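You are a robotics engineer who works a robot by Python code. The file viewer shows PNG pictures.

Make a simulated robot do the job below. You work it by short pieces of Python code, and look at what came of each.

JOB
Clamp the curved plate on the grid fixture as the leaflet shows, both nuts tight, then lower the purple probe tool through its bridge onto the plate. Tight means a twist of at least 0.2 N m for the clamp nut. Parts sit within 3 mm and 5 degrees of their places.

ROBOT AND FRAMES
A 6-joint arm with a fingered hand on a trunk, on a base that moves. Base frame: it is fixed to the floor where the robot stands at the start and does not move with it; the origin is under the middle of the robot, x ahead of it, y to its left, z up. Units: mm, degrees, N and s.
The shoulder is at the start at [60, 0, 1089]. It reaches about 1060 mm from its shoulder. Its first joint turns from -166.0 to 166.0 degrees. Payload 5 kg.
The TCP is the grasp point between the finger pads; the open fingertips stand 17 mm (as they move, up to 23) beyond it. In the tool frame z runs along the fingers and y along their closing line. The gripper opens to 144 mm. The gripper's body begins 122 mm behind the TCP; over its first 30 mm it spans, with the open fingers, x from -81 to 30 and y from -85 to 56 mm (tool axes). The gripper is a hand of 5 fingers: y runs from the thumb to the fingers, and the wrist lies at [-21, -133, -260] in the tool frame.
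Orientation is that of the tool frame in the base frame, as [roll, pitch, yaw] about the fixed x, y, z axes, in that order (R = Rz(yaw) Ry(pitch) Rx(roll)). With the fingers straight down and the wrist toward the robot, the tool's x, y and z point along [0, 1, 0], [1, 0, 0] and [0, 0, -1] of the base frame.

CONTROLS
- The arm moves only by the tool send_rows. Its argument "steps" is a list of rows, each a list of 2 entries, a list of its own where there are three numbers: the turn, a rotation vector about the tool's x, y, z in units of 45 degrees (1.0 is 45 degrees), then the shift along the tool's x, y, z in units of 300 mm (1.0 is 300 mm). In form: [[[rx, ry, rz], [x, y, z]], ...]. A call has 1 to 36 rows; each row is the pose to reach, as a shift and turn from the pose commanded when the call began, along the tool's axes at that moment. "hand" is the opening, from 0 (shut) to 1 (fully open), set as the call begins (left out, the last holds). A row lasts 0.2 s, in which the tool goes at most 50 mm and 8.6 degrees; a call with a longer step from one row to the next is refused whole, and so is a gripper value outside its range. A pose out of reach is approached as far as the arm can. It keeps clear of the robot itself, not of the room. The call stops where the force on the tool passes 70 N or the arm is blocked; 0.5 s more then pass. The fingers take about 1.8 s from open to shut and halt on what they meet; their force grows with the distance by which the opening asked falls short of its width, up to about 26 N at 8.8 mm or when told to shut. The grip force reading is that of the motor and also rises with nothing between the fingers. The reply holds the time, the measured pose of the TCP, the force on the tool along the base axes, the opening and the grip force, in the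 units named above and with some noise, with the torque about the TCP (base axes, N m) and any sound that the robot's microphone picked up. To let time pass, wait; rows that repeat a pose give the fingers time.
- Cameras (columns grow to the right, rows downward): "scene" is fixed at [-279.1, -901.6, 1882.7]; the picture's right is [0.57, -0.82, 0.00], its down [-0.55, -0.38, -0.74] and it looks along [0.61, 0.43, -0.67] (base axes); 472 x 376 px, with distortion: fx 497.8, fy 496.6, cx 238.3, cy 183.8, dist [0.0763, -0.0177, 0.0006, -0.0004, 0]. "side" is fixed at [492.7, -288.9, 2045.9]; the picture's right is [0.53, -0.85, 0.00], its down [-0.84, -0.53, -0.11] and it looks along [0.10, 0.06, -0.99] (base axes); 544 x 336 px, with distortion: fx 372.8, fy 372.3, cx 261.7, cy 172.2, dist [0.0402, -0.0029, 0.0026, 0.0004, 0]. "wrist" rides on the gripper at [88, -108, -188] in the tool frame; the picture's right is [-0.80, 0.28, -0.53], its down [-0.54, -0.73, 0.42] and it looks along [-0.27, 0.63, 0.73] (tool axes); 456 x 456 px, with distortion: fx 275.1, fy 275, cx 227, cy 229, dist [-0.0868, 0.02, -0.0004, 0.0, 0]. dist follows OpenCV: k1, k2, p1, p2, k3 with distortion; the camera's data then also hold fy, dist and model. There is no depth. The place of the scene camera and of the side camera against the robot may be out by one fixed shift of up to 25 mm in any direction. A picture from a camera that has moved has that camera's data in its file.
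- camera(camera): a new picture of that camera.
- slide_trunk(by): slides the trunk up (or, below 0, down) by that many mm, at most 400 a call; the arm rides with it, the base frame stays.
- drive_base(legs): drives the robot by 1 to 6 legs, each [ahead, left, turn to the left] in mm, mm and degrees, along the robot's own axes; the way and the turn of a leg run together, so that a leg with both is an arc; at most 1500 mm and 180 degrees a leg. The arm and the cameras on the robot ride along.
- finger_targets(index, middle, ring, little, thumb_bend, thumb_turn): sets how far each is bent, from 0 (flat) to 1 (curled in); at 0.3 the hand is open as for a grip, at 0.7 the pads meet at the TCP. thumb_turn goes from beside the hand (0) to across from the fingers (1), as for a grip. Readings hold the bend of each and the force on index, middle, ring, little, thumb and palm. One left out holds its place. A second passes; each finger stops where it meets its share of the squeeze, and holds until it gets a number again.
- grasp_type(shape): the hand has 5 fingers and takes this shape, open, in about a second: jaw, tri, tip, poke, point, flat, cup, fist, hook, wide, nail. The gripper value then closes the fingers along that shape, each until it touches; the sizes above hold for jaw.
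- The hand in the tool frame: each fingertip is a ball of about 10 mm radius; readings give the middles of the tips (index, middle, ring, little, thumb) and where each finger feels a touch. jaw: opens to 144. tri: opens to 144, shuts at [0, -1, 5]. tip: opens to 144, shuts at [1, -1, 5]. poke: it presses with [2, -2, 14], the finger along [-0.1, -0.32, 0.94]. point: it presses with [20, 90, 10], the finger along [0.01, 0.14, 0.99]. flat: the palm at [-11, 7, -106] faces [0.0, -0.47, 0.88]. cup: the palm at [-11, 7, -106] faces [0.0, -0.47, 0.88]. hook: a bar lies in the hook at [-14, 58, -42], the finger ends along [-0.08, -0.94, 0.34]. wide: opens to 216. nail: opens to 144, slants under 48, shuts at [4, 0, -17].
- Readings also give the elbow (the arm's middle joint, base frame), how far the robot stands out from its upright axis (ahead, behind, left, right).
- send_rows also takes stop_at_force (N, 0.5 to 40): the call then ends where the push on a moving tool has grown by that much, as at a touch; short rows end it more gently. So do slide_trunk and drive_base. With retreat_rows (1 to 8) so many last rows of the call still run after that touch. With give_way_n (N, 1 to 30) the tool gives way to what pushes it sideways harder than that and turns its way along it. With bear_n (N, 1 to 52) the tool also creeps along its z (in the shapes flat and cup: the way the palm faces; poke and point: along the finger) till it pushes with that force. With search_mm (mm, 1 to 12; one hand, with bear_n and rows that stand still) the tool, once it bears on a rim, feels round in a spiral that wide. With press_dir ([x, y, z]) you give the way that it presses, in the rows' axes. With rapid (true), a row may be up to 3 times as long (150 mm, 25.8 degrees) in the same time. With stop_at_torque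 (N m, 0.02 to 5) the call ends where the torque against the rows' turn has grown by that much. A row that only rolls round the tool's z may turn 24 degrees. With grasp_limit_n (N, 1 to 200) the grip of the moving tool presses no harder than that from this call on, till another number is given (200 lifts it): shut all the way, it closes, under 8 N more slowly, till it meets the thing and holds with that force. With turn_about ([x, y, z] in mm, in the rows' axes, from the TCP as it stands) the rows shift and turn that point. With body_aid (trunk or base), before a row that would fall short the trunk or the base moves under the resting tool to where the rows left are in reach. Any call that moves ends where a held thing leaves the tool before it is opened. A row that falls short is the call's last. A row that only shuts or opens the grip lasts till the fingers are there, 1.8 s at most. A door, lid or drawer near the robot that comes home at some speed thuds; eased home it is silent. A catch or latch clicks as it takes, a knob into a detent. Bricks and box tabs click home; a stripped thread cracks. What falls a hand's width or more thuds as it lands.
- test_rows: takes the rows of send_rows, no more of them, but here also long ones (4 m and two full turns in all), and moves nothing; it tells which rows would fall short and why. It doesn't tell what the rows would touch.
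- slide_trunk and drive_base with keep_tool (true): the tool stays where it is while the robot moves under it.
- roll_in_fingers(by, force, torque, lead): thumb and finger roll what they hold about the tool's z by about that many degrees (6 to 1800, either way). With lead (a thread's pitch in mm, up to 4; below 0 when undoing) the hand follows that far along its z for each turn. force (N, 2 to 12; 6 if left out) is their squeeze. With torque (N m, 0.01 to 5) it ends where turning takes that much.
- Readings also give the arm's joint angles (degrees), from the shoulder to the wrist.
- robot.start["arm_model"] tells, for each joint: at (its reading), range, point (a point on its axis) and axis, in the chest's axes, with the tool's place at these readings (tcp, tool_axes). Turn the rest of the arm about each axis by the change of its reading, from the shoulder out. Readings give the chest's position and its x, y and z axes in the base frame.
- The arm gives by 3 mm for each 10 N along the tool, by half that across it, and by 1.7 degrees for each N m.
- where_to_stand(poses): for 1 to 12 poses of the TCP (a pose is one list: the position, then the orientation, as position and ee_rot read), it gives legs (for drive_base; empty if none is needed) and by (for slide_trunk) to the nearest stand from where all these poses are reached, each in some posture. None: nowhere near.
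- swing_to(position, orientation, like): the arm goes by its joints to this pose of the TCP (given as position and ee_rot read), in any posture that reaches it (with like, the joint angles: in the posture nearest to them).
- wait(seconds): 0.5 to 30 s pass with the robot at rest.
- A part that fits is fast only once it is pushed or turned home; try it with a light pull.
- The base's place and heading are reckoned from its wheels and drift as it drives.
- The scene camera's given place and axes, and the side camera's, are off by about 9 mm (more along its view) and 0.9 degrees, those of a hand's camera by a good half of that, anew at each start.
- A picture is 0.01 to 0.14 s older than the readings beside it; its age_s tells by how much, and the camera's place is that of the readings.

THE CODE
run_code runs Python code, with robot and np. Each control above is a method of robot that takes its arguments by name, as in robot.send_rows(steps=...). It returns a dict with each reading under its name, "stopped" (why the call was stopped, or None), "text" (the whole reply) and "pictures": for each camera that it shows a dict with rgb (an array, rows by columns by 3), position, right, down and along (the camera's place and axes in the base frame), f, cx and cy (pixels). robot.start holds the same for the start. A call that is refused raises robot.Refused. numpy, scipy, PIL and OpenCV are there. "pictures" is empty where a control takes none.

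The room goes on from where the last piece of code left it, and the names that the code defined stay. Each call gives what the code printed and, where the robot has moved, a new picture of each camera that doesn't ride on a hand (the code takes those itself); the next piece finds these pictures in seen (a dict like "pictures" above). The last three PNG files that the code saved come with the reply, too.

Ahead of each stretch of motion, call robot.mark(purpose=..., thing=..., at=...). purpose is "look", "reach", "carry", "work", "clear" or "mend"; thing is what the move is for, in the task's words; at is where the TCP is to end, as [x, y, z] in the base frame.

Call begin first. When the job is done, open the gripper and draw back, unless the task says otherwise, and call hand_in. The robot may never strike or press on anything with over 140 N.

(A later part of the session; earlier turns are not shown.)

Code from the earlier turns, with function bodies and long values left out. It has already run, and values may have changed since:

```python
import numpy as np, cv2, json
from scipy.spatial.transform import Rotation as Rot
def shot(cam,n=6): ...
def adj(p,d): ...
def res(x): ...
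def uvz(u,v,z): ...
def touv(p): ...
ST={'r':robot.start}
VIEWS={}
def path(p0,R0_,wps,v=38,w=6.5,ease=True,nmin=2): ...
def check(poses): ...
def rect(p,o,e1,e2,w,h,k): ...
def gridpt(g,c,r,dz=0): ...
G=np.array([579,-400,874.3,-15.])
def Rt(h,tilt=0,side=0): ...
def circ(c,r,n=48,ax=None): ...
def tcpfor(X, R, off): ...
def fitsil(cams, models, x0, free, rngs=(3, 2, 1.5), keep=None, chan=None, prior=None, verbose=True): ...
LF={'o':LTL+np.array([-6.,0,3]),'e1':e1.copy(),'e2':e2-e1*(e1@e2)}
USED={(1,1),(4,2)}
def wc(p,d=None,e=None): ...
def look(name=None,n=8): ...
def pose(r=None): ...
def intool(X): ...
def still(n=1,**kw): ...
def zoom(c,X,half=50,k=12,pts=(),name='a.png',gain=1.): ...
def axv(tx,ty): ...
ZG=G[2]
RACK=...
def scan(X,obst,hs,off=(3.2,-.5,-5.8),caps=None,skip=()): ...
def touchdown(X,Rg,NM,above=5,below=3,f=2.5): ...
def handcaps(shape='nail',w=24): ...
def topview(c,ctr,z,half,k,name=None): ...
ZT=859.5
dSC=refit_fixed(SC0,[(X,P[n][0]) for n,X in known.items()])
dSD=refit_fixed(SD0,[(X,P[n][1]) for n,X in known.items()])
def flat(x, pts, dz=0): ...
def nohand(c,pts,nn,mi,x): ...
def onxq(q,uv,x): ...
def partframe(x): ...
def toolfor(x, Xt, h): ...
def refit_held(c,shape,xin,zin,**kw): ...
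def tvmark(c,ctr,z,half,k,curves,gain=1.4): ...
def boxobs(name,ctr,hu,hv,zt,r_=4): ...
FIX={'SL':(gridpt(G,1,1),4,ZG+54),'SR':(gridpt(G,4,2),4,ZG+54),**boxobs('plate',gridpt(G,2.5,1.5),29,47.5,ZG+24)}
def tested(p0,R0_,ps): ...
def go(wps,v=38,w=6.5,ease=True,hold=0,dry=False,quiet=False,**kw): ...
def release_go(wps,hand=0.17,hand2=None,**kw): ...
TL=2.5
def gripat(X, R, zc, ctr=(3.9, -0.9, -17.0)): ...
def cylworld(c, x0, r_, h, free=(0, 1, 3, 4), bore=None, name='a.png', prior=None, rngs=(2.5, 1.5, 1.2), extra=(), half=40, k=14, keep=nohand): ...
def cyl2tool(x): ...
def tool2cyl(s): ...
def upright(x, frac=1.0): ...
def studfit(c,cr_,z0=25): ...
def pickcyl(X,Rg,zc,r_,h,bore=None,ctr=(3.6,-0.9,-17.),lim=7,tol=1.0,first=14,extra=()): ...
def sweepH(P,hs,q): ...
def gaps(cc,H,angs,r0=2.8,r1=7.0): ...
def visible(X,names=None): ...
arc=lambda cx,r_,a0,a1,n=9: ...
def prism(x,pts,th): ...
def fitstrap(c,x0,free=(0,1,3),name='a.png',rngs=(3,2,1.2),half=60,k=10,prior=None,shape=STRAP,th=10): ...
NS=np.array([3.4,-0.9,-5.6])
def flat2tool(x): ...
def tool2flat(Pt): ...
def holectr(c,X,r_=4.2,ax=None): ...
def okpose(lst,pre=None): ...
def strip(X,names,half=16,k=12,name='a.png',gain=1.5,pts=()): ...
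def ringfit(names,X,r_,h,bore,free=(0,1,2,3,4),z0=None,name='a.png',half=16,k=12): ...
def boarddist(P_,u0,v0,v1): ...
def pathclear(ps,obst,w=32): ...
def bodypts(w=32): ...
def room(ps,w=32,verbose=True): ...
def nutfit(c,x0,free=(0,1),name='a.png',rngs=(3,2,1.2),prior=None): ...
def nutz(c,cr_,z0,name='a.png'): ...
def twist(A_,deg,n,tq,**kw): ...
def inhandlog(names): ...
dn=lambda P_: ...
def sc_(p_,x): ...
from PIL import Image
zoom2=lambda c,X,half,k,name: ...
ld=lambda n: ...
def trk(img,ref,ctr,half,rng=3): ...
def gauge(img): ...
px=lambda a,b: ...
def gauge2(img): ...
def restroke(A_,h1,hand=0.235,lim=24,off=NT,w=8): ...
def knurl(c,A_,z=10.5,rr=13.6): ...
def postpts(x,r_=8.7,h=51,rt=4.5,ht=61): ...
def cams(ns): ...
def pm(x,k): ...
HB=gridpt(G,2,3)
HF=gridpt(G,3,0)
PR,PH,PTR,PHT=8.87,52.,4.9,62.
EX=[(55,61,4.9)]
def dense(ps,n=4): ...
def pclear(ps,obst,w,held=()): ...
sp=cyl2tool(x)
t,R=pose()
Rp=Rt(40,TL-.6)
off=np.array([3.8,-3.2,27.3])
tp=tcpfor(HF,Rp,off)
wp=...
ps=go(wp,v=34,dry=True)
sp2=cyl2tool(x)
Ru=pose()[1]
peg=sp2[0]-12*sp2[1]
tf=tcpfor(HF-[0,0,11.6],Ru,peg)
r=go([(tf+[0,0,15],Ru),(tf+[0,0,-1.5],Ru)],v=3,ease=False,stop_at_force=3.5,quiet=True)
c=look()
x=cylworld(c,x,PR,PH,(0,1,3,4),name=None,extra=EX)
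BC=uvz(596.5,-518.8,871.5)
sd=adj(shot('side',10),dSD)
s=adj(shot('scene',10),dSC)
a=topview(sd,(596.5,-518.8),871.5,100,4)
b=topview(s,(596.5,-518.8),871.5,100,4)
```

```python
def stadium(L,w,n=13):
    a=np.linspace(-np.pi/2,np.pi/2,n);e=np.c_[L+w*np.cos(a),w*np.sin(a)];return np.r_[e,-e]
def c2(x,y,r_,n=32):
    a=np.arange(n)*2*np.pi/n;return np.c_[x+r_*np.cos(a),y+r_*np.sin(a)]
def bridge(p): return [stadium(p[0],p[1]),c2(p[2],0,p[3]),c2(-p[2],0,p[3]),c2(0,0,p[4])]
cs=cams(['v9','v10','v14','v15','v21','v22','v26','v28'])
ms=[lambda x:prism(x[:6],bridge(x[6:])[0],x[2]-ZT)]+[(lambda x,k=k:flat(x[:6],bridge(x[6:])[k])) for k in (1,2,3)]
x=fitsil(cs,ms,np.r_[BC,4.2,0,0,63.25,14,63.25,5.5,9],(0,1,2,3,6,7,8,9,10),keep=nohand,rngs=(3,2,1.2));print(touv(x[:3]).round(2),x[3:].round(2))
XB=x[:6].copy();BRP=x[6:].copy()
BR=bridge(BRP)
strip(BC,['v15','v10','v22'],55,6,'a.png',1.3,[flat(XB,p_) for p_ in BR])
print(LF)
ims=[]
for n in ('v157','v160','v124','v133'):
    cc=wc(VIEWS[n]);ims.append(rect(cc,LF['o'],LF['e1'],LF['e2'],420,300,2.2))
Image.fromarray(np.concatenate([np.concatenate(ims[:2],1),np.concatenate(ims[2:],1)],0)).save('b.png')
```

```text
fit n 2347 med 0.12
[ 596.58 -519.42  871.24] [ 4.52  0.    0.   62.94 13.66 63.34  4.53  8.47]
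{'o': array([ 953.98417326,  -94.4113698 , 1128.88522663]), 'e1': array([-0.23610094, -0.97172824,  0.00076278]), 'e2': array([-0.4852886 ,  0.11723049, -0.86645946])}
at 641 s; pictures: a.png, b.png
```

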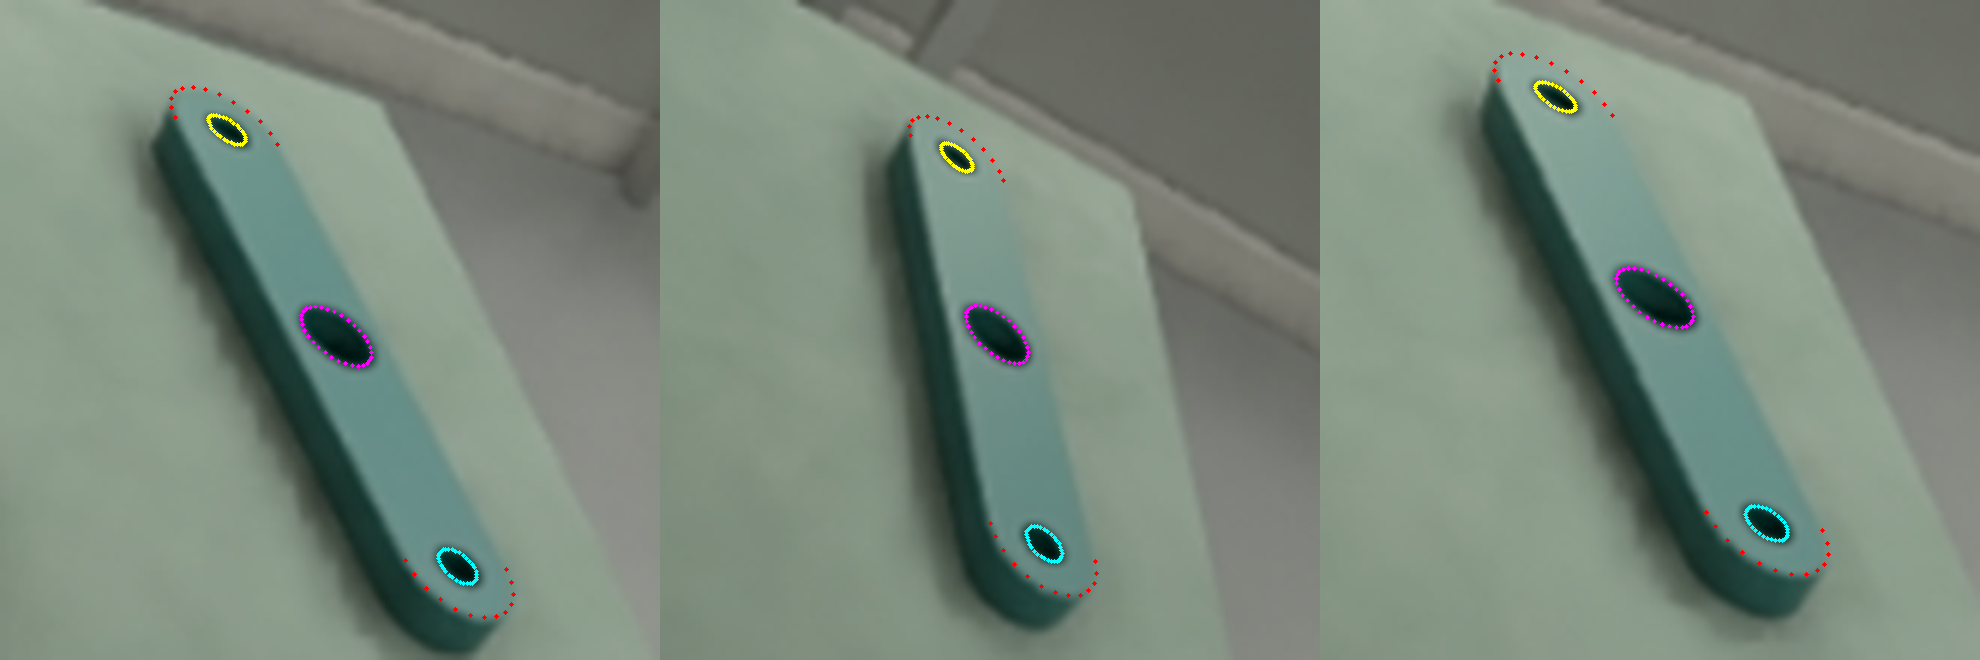

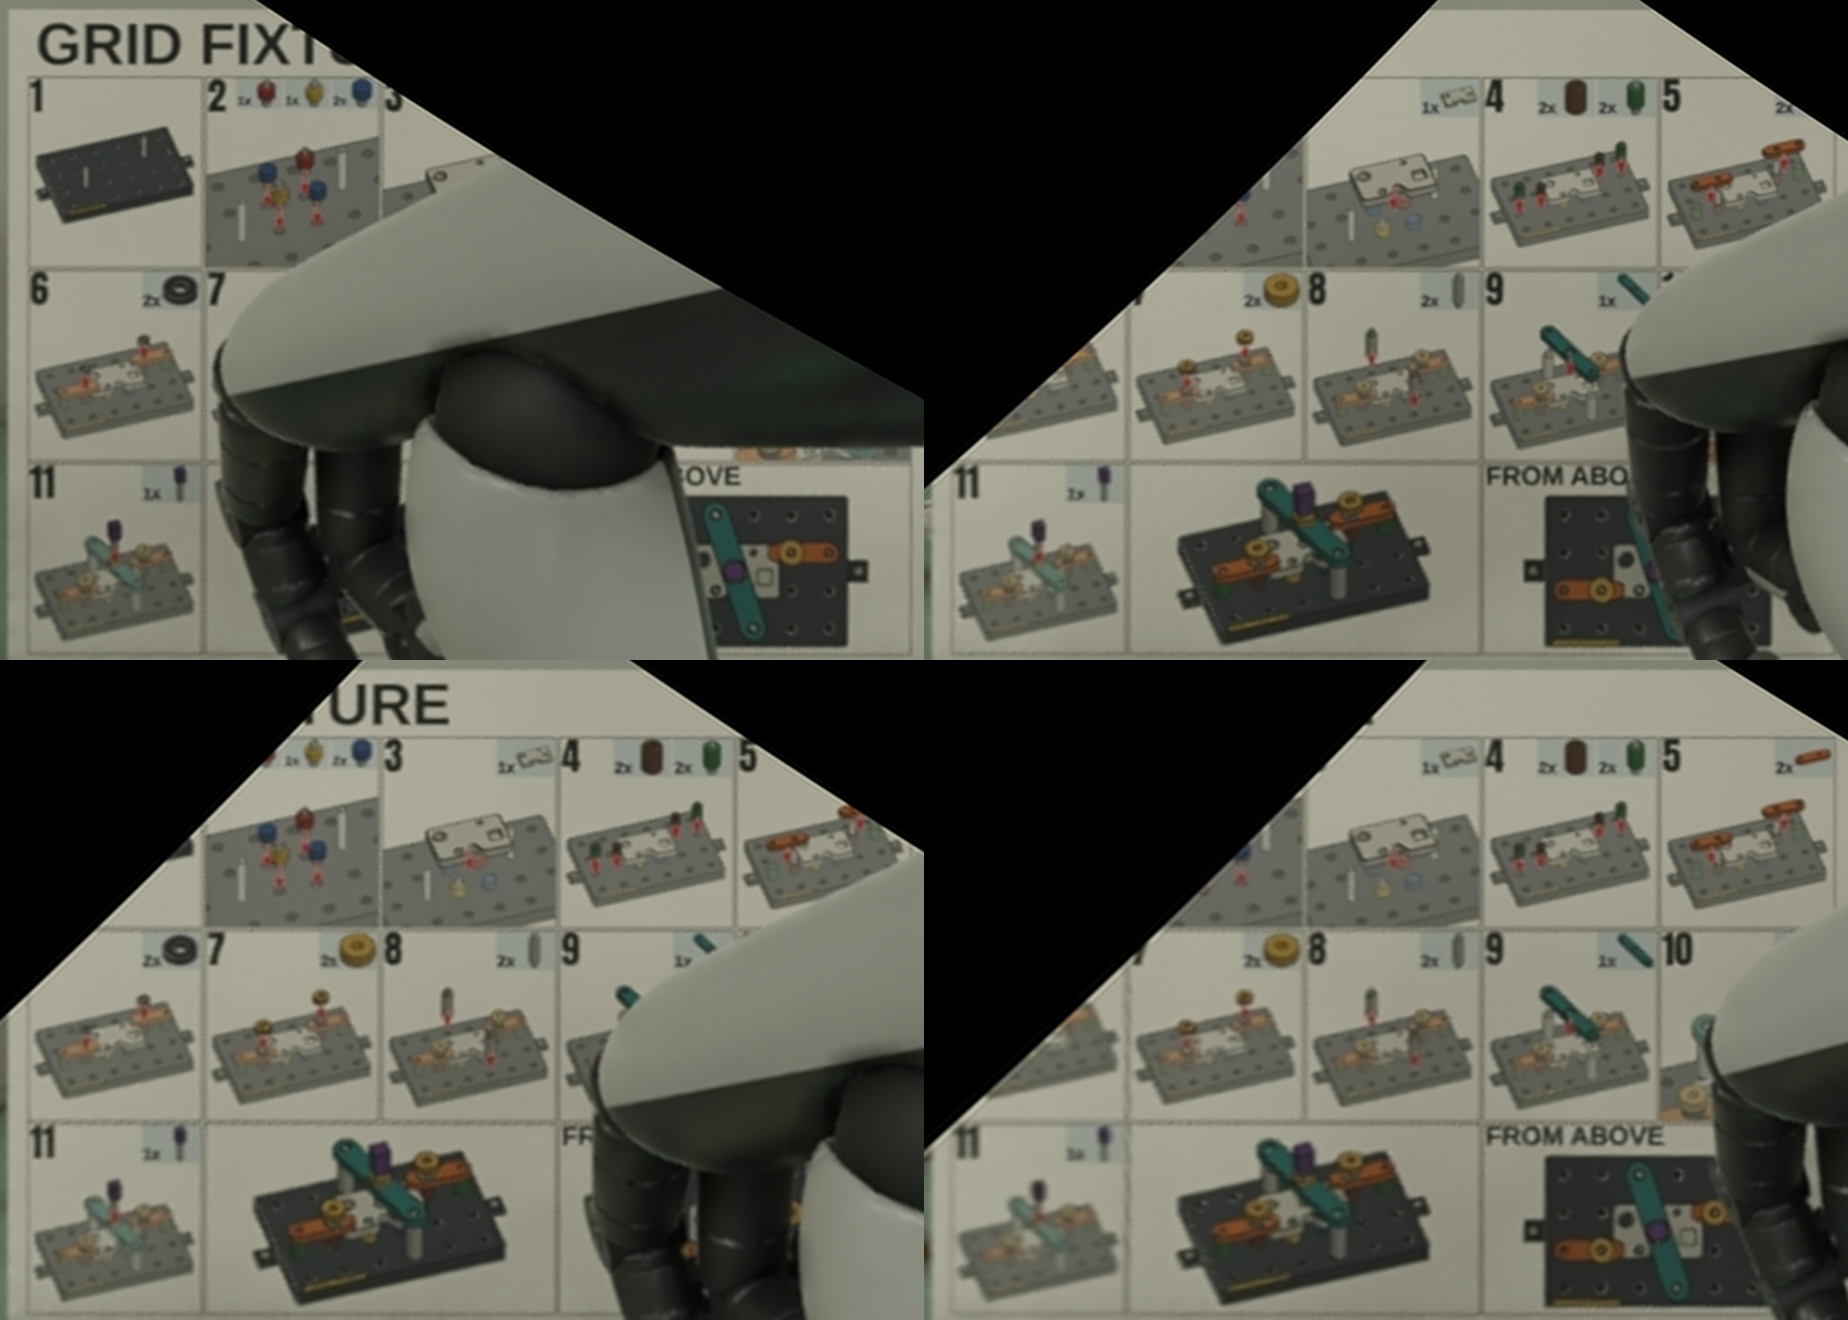

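```python
BT=(HB+HF)/2+[0,0,ZG-HB[2]+52+12]
hb=np.degrees(np.arctan2(*(touv(HB)-touv(HF))[[1,0]]));print(hb,BT,touv(BT))
def tst(wps,label=''):
    try:
        ps=go(wps,dry=True);w_,dq,Q=check(ps);return ps,Q
    except Exception as e: print(label,'X',e);return None,None
t,R=pose();Rg=Rt(XB[3],1);tb=tcpfor(np.r_[XB[:2],ZT],Rg,NS)
p1=path(t,R,[(t+[0,0,40],R),(t*.7+tb*.3+[0,0,65],Rt(28)),(tb+[0,0,50],Rg),(tb,Rg)])
w_,dq,Q1=check(p1);print(w_,dq,Q1[-1].round())
for hh in (hb+90,hb-90):
    Rp=Rt(hh,1);tp=tcpfor(BT-[0,0,12],Rp,NS)
    p2=path(tb,Rg,[(tb+[0,0,40],Rg),(tb*.8+tp*.2+[0,0,75],Rt(XB[3]*.5+hh*.5)),(tb*.3+tp*.7+[0,0,55],Rp),(tp+[0,0,25],Rp),(tp,Rp)])
    w_,dq,Q=check(p1+p2);print(hh,round(w_,1),dq.round());print(Q[len(p1):].round().astype(int)[::2]);room(p2,26)
print(robot.start['arm_model'])
```

```text
18.661408842801396 [ 572.52555822 -401.01942332  943.88190065] [ 656.80868711 -239.17449955  943.88190065]
7.268909618348462e-13 4.193765725987455 [  77.   18.    0.  109.   34.   56. -115.]
108.66140884280139 66.4 7.0
[[  77   17    0  109   33   57 -113]
 [  77   14    0  106   28   62 -111]
 [  77   15    0  102   23   72 -118]
 [  76   18    0   96   16   84 -130]
 [  73   21    0   91    7   96 -144]
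 [  70   24    0   87   -1  106 -155]
 [  66   25    0   83  -10  117 -169]
 [  58   23    0   85  -15  117 -172]
 [  51   20    0   89  -17  115 -172]
 [  45   19    0   91  -17  115 -172]
 [  40   18    0   94  -13  115 -172]
 [  40   19    0   96  -11  111 -172]]
leaf1 129.0 row 22 -27.0 leaf2 532.0 row 22 -17.0 wall 290.7 -4.0
-71.33859115719861 0.0 28.0
[[  77   17    0  109   33   57 -113]
 [  77   13    0  108   29   60 -108]
 [  74    6    0  113   29   51  -91]
 [  68   -2    0  120   22   37  -59]
 [  60   -8    0  125   -1   30  -17]
 [  48  -12    0  127  -38   38   34]
 [  35  -12    0  127  -55   54   60]
 [  22  -12    0  127  -60   64   69]
 [  15  -10    0  128  -62   66   77]]
leaf1 143.0 row 17 -91.0 leaf2 467.0 row 17 -3.0 wall 334.6 -3.0
{'at': [91.12, -17.87, 0.0, 119.59, 7.78, 97.56, -127.69], 'range': [[-164.0, 164.0], [-84.0, 118.0], [0.0, 0.0], [2.0, 147.0], [-164.0, 164.0], [-164.0, 164.0], [-172.0, 172.0]], 'point': [[60.2, 0.2, -171.4], [60.3, 0.2, 0.2], [61.0, 32.8, 101.2], [61.8, 71.6, 348.9], [59.1, -64.9, 360.6], [53.8, -338.0, 304.0], [95.9, -338.1, 248.0]], 'axis': [[-0.0003, -0.0002, -1.0], [0.9998, -0.0195, -0.0003], [0.0, 0.0, 0.0], [0.9998, -0.0195, -0.0003], [-0.0191, -0.979, -0.2029], [0.8478, -0.5302, 0.0131], [0.6016, -0.001, -0.7988]], 'slides': [False, False, False, False, False, False, False], 'tcp': [187.1, -317.0, 43.7], 'tool_axes': [[0.0009, 1.0, -0.0006], [1.0, -0.0009, -0.0002], [-0.0002, -0.0006, -1.0]]}
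at 641 s; pictures: none, as the robot has not moved
```

```python
scan(BT-[0,0,12],FIX,[hb-90],off=NS,caps=handcaps('nail',22));scan(BT-[0,0,12],FIX,[hb-90],off=NS,caps=handcaps('nail',36))
Rg=Rt(XB[3],1.5);tb=tcpfor(np.r_[XB[:2],ZT],Rg,NS);t,R=pose()
wp=[(t+[0,0,36],R,24),(t*.8+tb*.2+[0,0,66],Rt(32,2)),(t*.25+tb*.75+[0,0,72],Rt(10,1.5)),(tb+[0,0,45],Rg),(tb+[0,0,21],Rg,20)]
ps=go(wp,dry=True);pclear(ps[1:],FIX,39);room(ps,39)
ST['thing']='second steel post';ST['next']='teal bridge'
r=release_go(wp,hand=0.28)
c=look()
x=fitstrap(c,XB,(0,1,3),name='a.png',half=110,k=6,shape=BR,th=XB[2]-ZT);print(intool(np.r_[x[:2],ZT]).round(2))
s=adj(shot('scene'),dSC);zoom2(s,gridpt(G,2.5,1.5,20),50,12,'b.png')
```

```text
-71.33859115719861 [('nL', 1.9), ('nR', 4.7)] | 
-71.33859115719861 [('nL', 1.9), ('nR', 2.5)] | 
rows 12 ikerr 0.0 maxdq 5 minJ2 -8.0 minJ6 59.0 maxJ4 128.0 qend [  78.   16.    0.  109.   33.   59. -113.]
[('pF', 10.3), ('plate11', 17.5), ('plate10', 17.7), ('plate12', 17.8), ('plate9', 18.2)]
leaf1 168.0 row 0 -21.0 leaf2 570.0 row 0 -16.0 wall 386.1 -17.0
rows 12 ikerr 0.0 maxdq 5 minJ2 -8.0 minJ6 59.0 maxJ4 128.0 qend [  78.   16.    0.  109.   33.   59. -113.]
t 642.5 pos [511.1, -407.6, 906.0] rot [178.3, 0.1, 115.0] F [0.3, -0.9, 0.5] T [-0.02, 0.01, -0.04] w 39.9 gf 0.2 stop None
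    mean force: [-0.05, -0.25, 0.36]
    finger forces: [0.0, 0.1, 0.0, 0.0, 0.0, 0.1]
    joints allow a turn about the tool's z of: [50.0, -50.0]
t 645.5 pos [441.1, -661.4, 873.4] rot [178.5, -0.3, 79.6] F [0.1, 0.7, -0.2] T [0.0, 0.0, 0.02] w 39.9 gf 0.1 stop None
    finger forces: [0.1, 0.1, 0.0, 0.0, 0.0, 0.0]
    joints allow a turn about the tool's z of: [40.0, -60.0]
v167 lm 0 holes 2 e [-0.51  0.54 -0.09 -0.01 -0.01  0.05] med 0.28 tcp [ 440.9 -661.2  873.2] [178.45  -0.31  79.59]
  fit n 303 med 0.22
  part [ 596.83 -518.55  871.24] [4.42 0.   0.  ]
[ 5.9  -0.01 13.7 ]
at 646 s; pictures: scene, side, a.png, b.png
```

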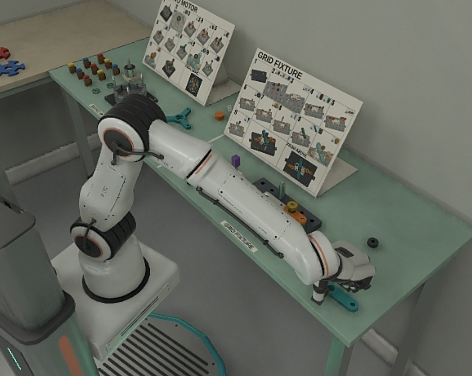

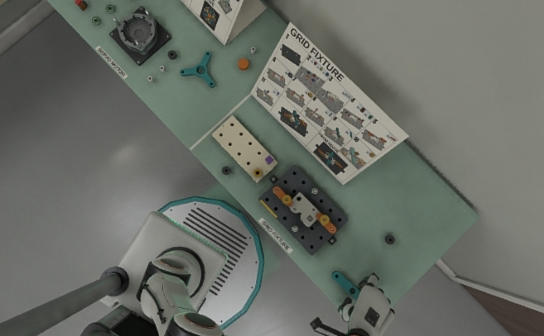

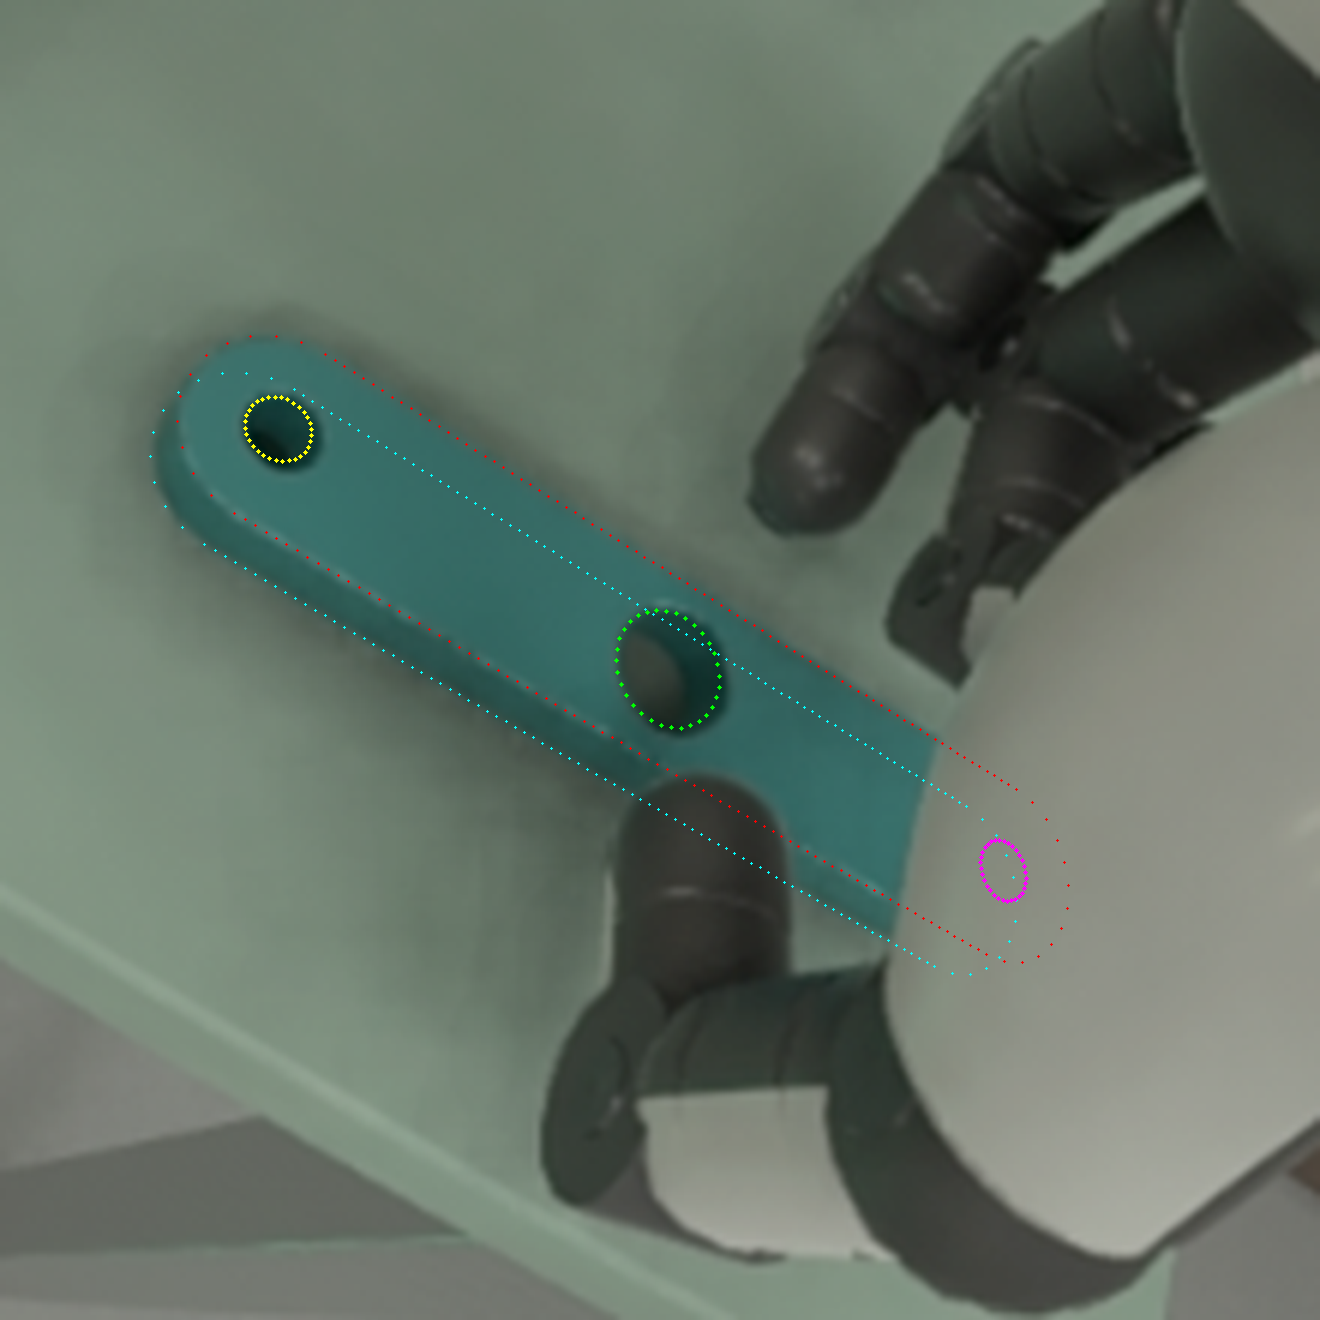

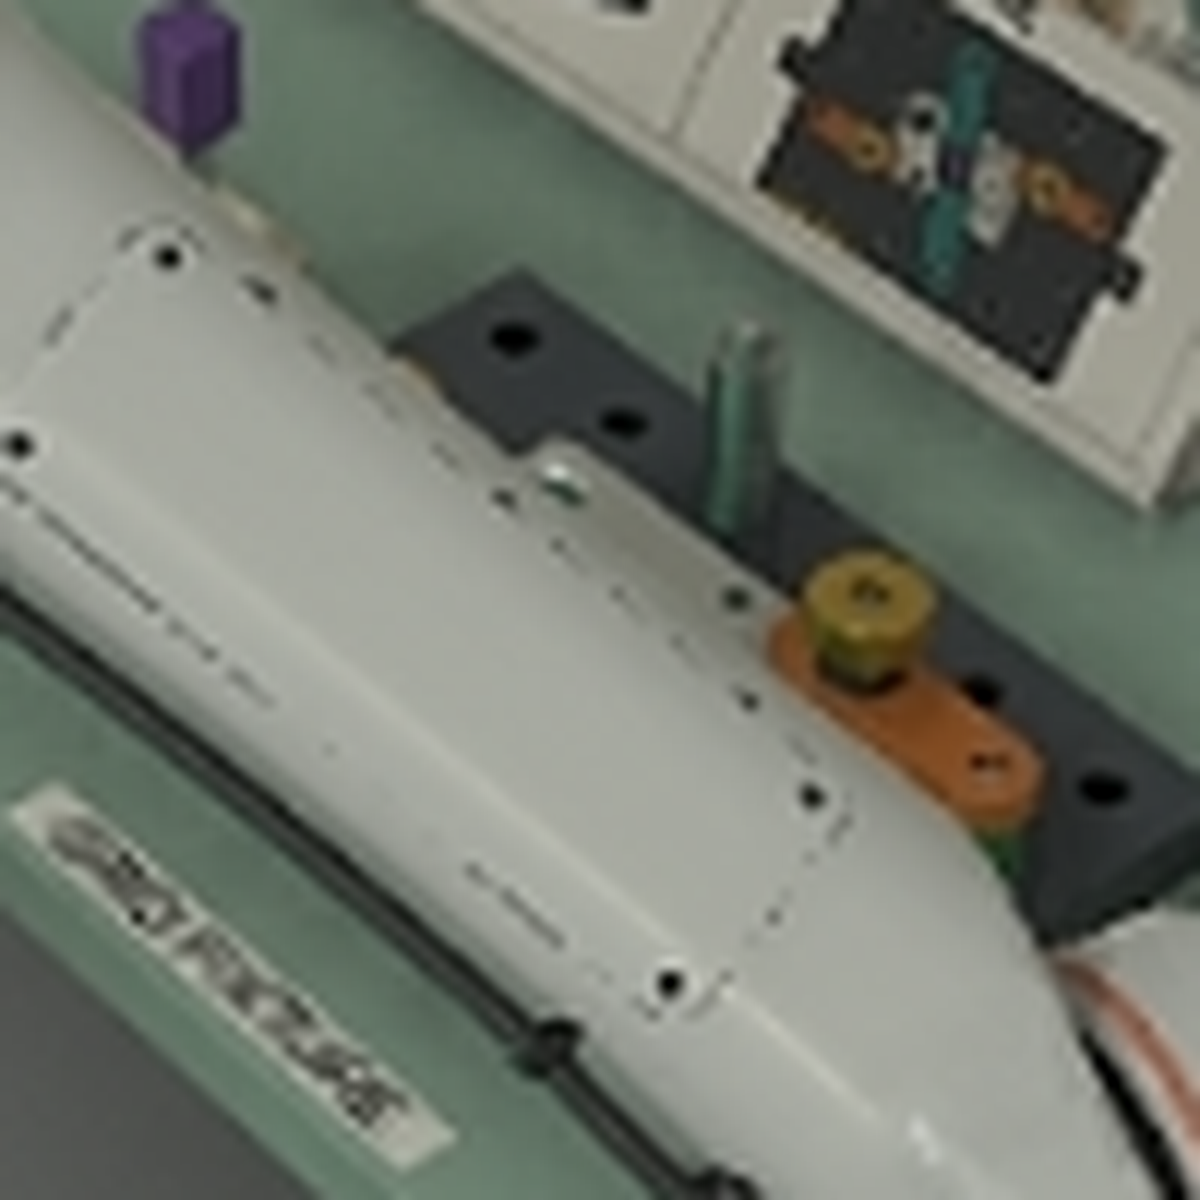

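```python
x=fitsil([c],ms,np.r_[x,63.25,13.8,63.25,5.2,9],(0,1,3,6,7,9,10),keep=nohand,rngs=(2,1.5,1.2));print(touv(x[:3]).round(2),x[3:].round(2))
BRP=x[6:].copy();BR=bridge(BRP);xb=x[:6].copy()
Rg=Rt(xb[3],2.0)
r=touchdown(np.r_[xb[:2],ZT],Rg,(3.7,-1.2,-5.6),above=10,below=3,f=2.5)
c=look();x=fitstrap(c,xb,(0,1,3),name='a.png',half=110,k=6,shape=BR,th=11.74);print(intool(np.r_[x[:2],ZT]).round(2),r['fingertips'])
```

```text
fit n 342 med 0.16
[ 596.86 -519.3   871.24] [ 4.36  0.    0.   63.38 13.81 63.25  5.29  9.16]
t 647.6 pos [443.4, -659.6, 855.2] rot [178.1, 0.0, 79.5] F [-0.5, 0.6, 1.0] T [0.0, 0.0, 0.0] w 40.2 gf 0.2 stop stopped in row 7: the force on the tool changed by as much as was asked; the commanded pose now lies on the row's line, as far along as the tool got
    finger forces: [0.0, 0.0, 0.0, 0.1, 0.5, 0.0]
    touch: [-, -, -, -, [1.6, -32.0, -7.3]]
    joints allow a turn about the tool's z of: [40.0, -60.0]
    stopped in row 7: the force on the tool changed by as much as was asked; the commanded pose now lies on the row's line, as far along as the tool got
v168 lm 0 holes 3 e [-0.27  0.37 -0.06 -0.01 -0.01  0.08] med 0.29 tcp [ 443.4 -659.4  854.6] [178.08  -0.04  79.61]
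  fit n 344 med 0.15
  part [ 596.84 -519.44  871.24] [4.37 0.   0.  ]
[ 2.87 -1.7  -5.  ] [[1.4, 29.3, -15.8], [-12.2, -4.5, -67.2], [-35.3, -9.8, -78.2], [-52.1, -12.4, -88.6], [1.9, -31.5, -18.8]]
at 648 s; pictures: scene, side, a.png
```

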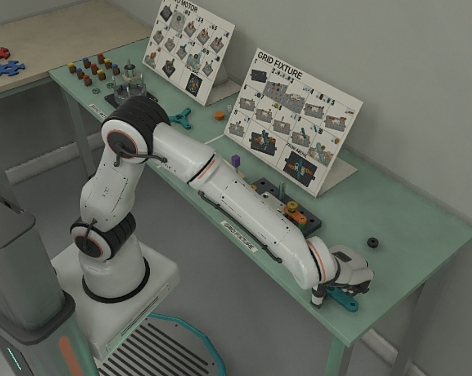

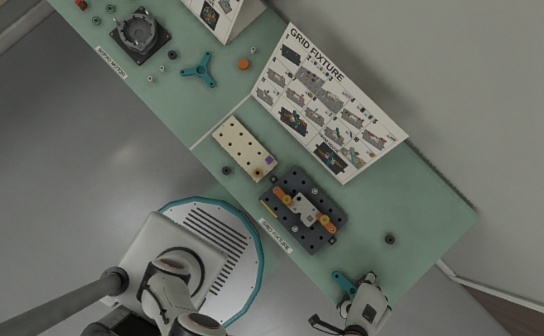

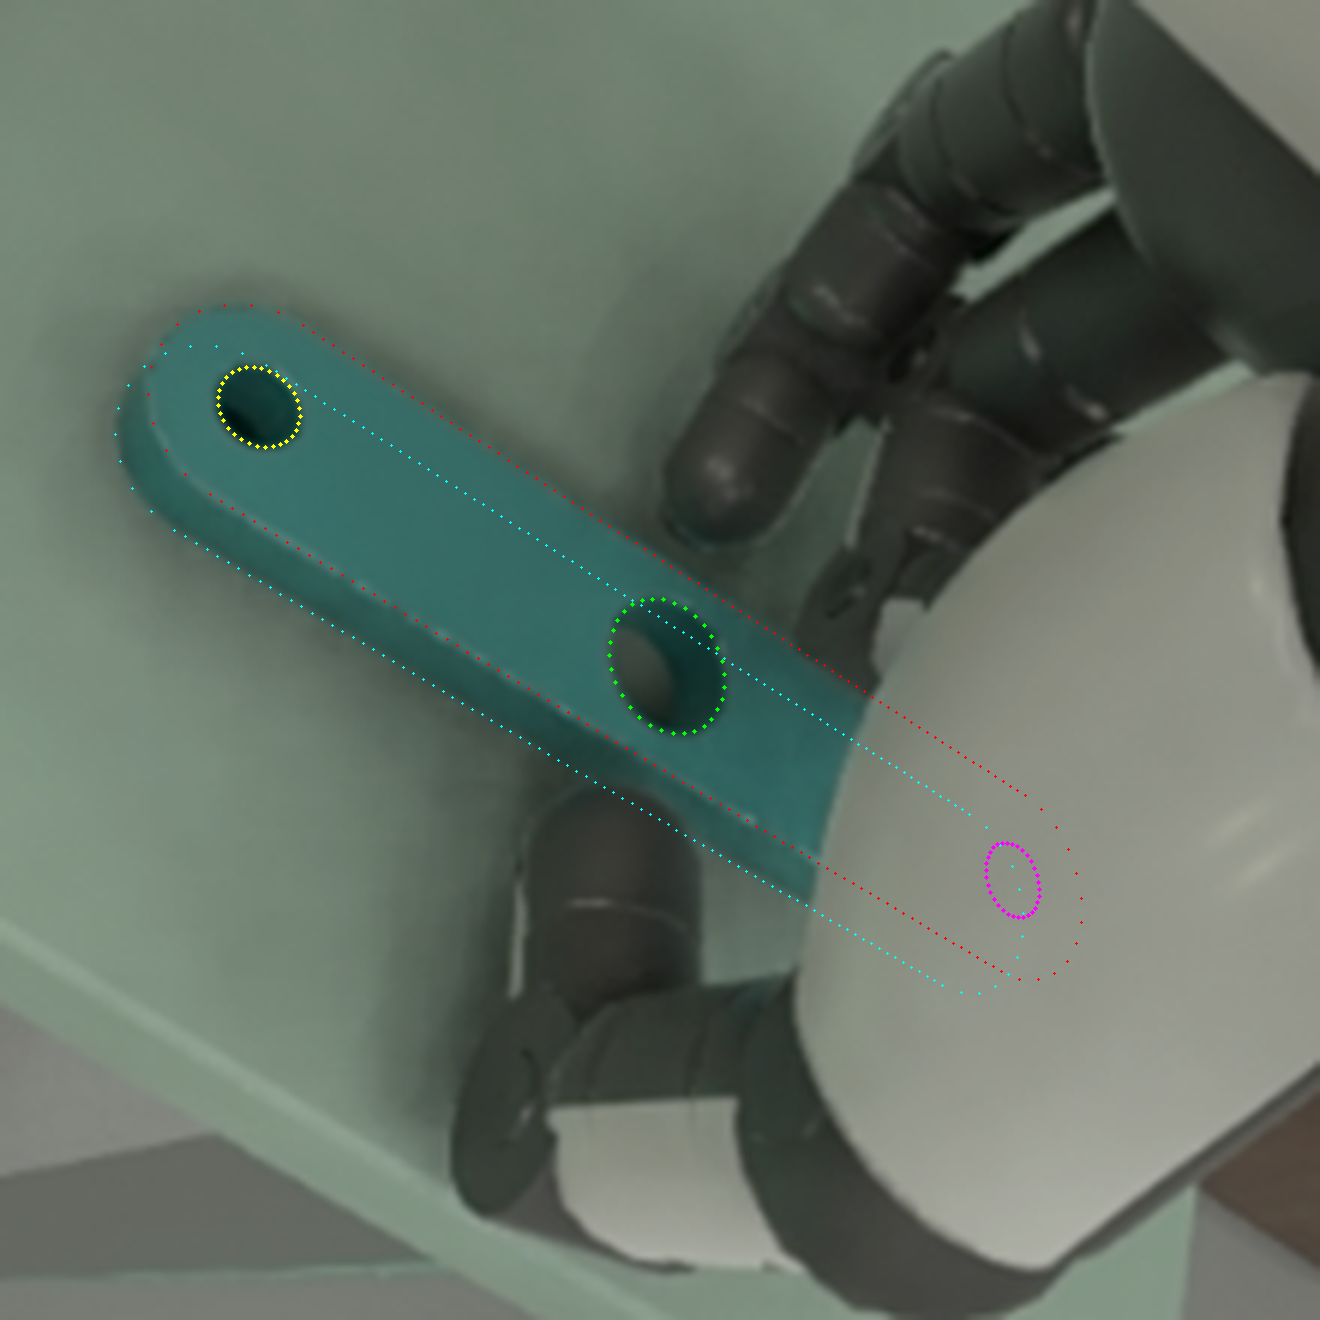

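```python
r=still(1,hand=0,grasp_limit_n=12)
c=look();x=fitstrap(c,x,(0,1,3),name='a.png',half=110,k=6,shape=BR,th=11.74);print(intool(x[:3]).round(2),r['fingertips'])
x2=fitstrap(c,x,(0,1,2,3,4,5),name=None,shape=BR,th=11.74)
Pt=flat2tool(x)
```

```text
t 649.3 pos [443.5, -659.7, 855.1] rot [178.1, 0.0, 79.5] F [-0.7, -0.2, -0.2] T [0.02, 0.04, -0.02] w 22.1 gf 12.1 stop None
    mean force: [-0.15, 0.05, 0.21]
    finger forces: [10.0, 0.1, 0.0, 0.0, 9.7, 0.0]
    touch: [[4.5, 12.5, -15.6], -, -, -, [3.1, -15.4, -16.6]]
    joints allow a turn about the tool's z of: [40.0, -60.0]
v169 lm 0 holes 3 e [-0.32  0.42 -0.08 -0.01 -0.01  0.07] med 0.26 tcp [ 443.4 -659.4  854.5] [178.06  -0.04  79.6 ]
  fit n 280 med 0.15
  part [ 596.95 -519.57  871.24] [4.74 0.   0.  ]
[  2.75  -1.22 -16.83] [[4.0, 20.5, -16.1], [-12.3, -5.7, -76.9], [-34.0, -9.6, -86.5], [-50.9, -9.8, -94.6], [3.7, -24.0, -18.5]]
  fit n 280 med 0.14
  part [ 596.71 -519.51  871.6 ] [ 4.61 -0.17 -0.15]
at 649 s; pictures: scene, side, a.png
```

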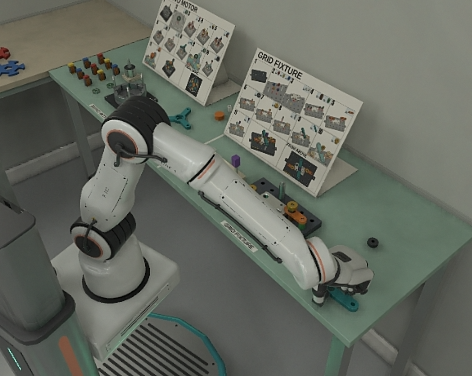

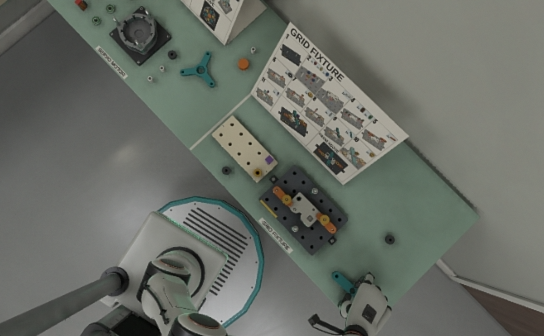

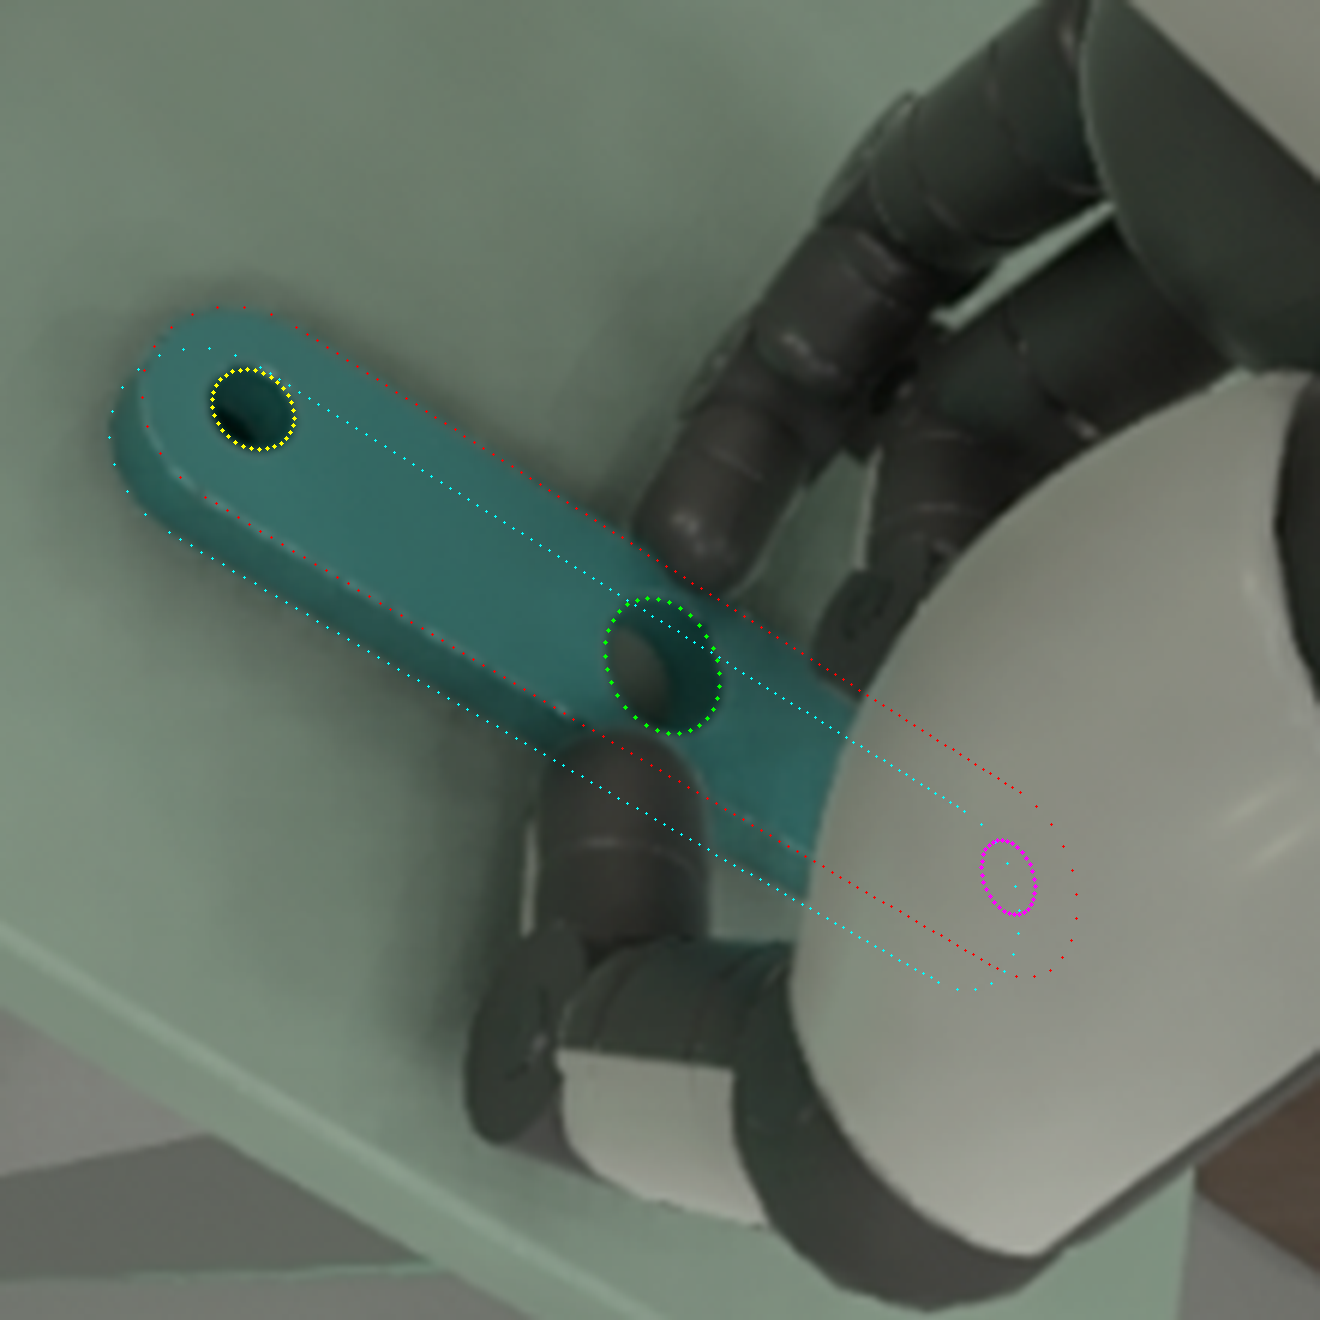

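```python
tp,Rp=toolfor(x,BT,hb-90)
robot.mark(purpose='carry',thing='teal bridge',at=list(map(float,tp)))
t,R=pose()
r=go([(t+[0,0,24],R)],v=6,quiet=True)
c=look();x=fitstrap(c,tool2flat(Pt),(0,1,2,3,4,5),name='a.png',half=110,k=6,shape=BR,th=11.74,prior={2:1.0});print(intool(x[:3]).round(2),r['fingertips'])
```

```text
t 651.0 pos [443.4, -660.1, 878.9] rot [178.1, 0.0, 79.5] F [-0.1, -0.4, -0.8] T [0.02, -0.01, -0.01] w 22.1 gf 11.9 stop None
    finger forces: [9.8, 0.0, 0.1, 0.1, 9.7, 0.1]
    touch: [[3.4, 12.1, -15.2], -, -, -, [3.7, -15.9, -17.2]]
    joints allow a turn about the tool's z of: [40.0, -60.0]
v170 lm 0 holes 2 e [ 0.52  0.1   0.39  0.03 -0.01 -0.03] med 0.17 tcp [ 444.1 -660.2  877.9] [178.05  -0.06  79.57]
  fit n 284 med 0.16
  part [ 597.52 -520.11  894.33] [ 4.06 -0.57 -0.59]
[  2.89  -1.54 -16.53] [[4.0, 20.5, -16.1], [-12.5, -3.4, -83.0], [-36.6, -6.6, -92.7], [-51.9, -8.1, -99.2], [3.7, -24.0, -18.5]]
at 651 s; pictures: scene, side, a.png
```

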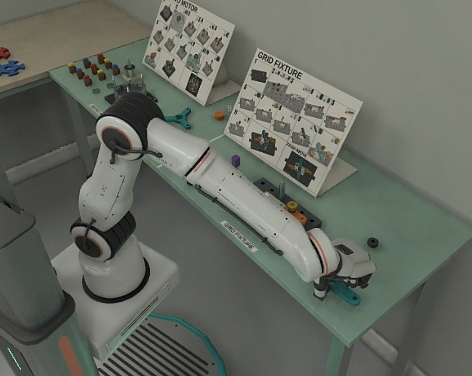

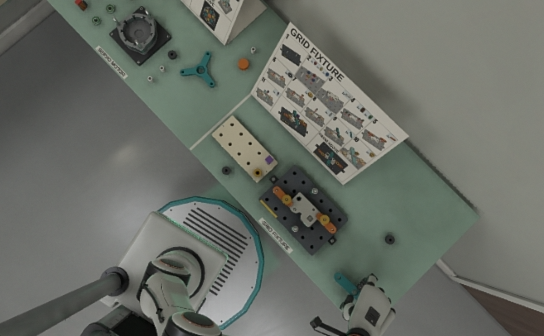

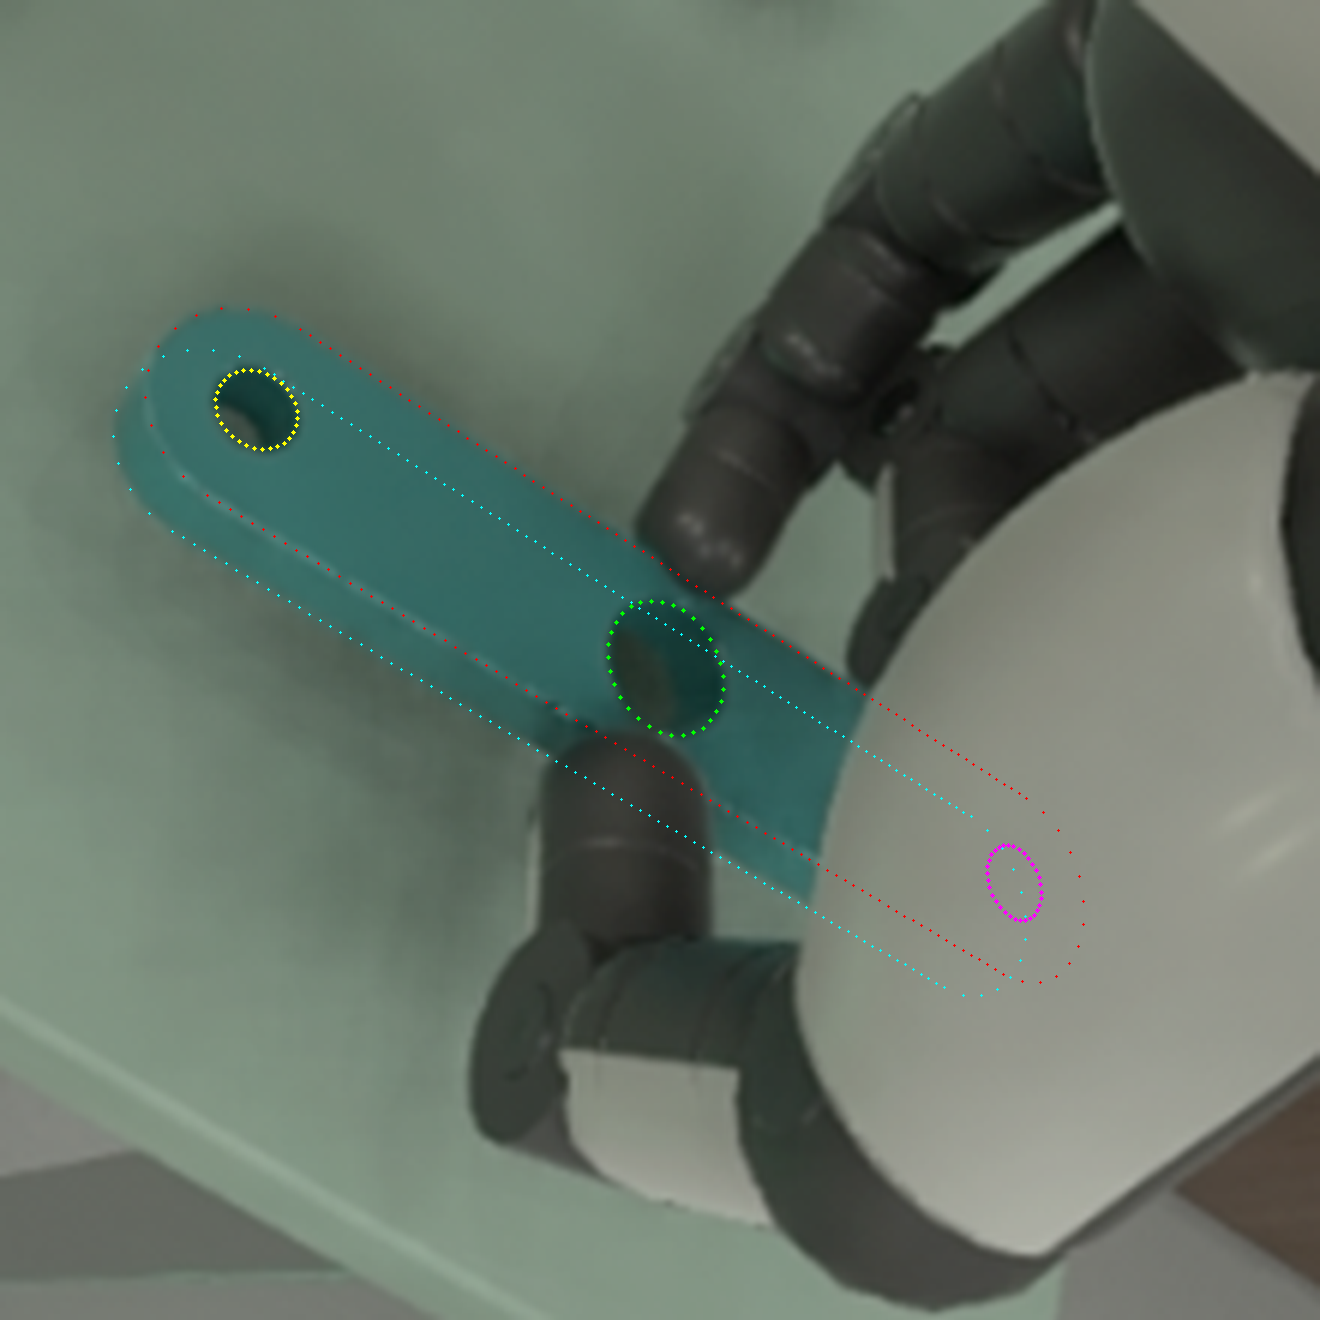

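```python
Pt=flat2tool(x);tp,Rp=toolfor(x,BT,hb-90);t,R=pose()
Ri=lambda f:Rot.from_rotvec(Rot.from_matrix(Rp@R.T).as_rotvec()*f).as_matrix()@R
zt=tp[2]+36
wp=[(np.r_[(t*.93+tp*.07)[:2],t[2]+48],Ri(.1)),(np.r_[(t*.72+tp*.28)[:2],zt],Ri(.45)),(np.r_[(t*.25+tp*.75)[:2],zt+2],Ri(.9)),(tp+[0,0,27],Rp,20),(tp+[0,0,15.5],Rp,10)]
ps=go(wp,v=28,w=3.8,dry=True);held=[((x_,-1.5,-10.5),(x_+30,-1.5,-10.5),7) for x_ in range(-74,60,30)]
pclear(ps,{**FIX,**RACK},22,held);room(ps,22)
r=go(wp,v=28,w=3.8,quiet=True)
c=look();x=fitstrap(c,tool2flat(Pt),(0,1,2,3,4,5),name='a.png',half=110,k=6,shape=BR,th=11.74,prior={2:.5});print(intool(x[:3]).round(2),r['fingertips'])
s=adj(shot('scene'),dSC);zoom2(s,gridpt(G,2.5,1.5,40),50,12,'b.png')
```

```text
rows 25 ikerr 0.0 maxdq 16 minJ2 -16.0 minJ6 30.0 maxJ4 131.0 qend [ 15. -11.   0. 129. -64.  66.  78.]
[('pF', 3.7), ('pB', 5.1), ('nL', 16.3), ('SL', 20.0), ('nR', 21.6)]
leaf1 151.0 row 24 -91.0 leaf2 469.0 row 24 -3.0 wall 338.2 -3.0
t 656.3 pos [570.9, -402.9, 941.9] rot [177.3, -0.8, 4.2] F [0.1, -0.7, -1.7] T [0.01, -0.01, 0.02] w 22.0 gf 11.4 stop None
    finger forces: [9.6, 0.0, 0.0, 0.0, 9.7, 0.0]
    touch: [[4.3, 11.2, -15.9], -, -, -, [2.7, -16.3, -17.3]]
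    joints allow a turn about the tool's z of: [160.0, -40.0]
v171 lm 11 holes 6 e [-0.08  0.21  0.06  0.04  0.15  0.09] med 0.59 tcp [ 571.3 -402.5  941.9] [177.35  -0.65   4.25]
  fit n 268 med 0.23
  part [ 658.   -237.1   959.74] [-69.75   1.62  -0.38]
[  3.38  -2.12 -17.92] [[4.0, 20.5, -16.1], [-12.5, -3.4, -83.0], [-36.6, -6.6, -92.7], [-51.9, -8.1, -99.2], [3.7, -24.0, -18.5]]
at 656 s; pictures: scene, side, a.png, b.png
```

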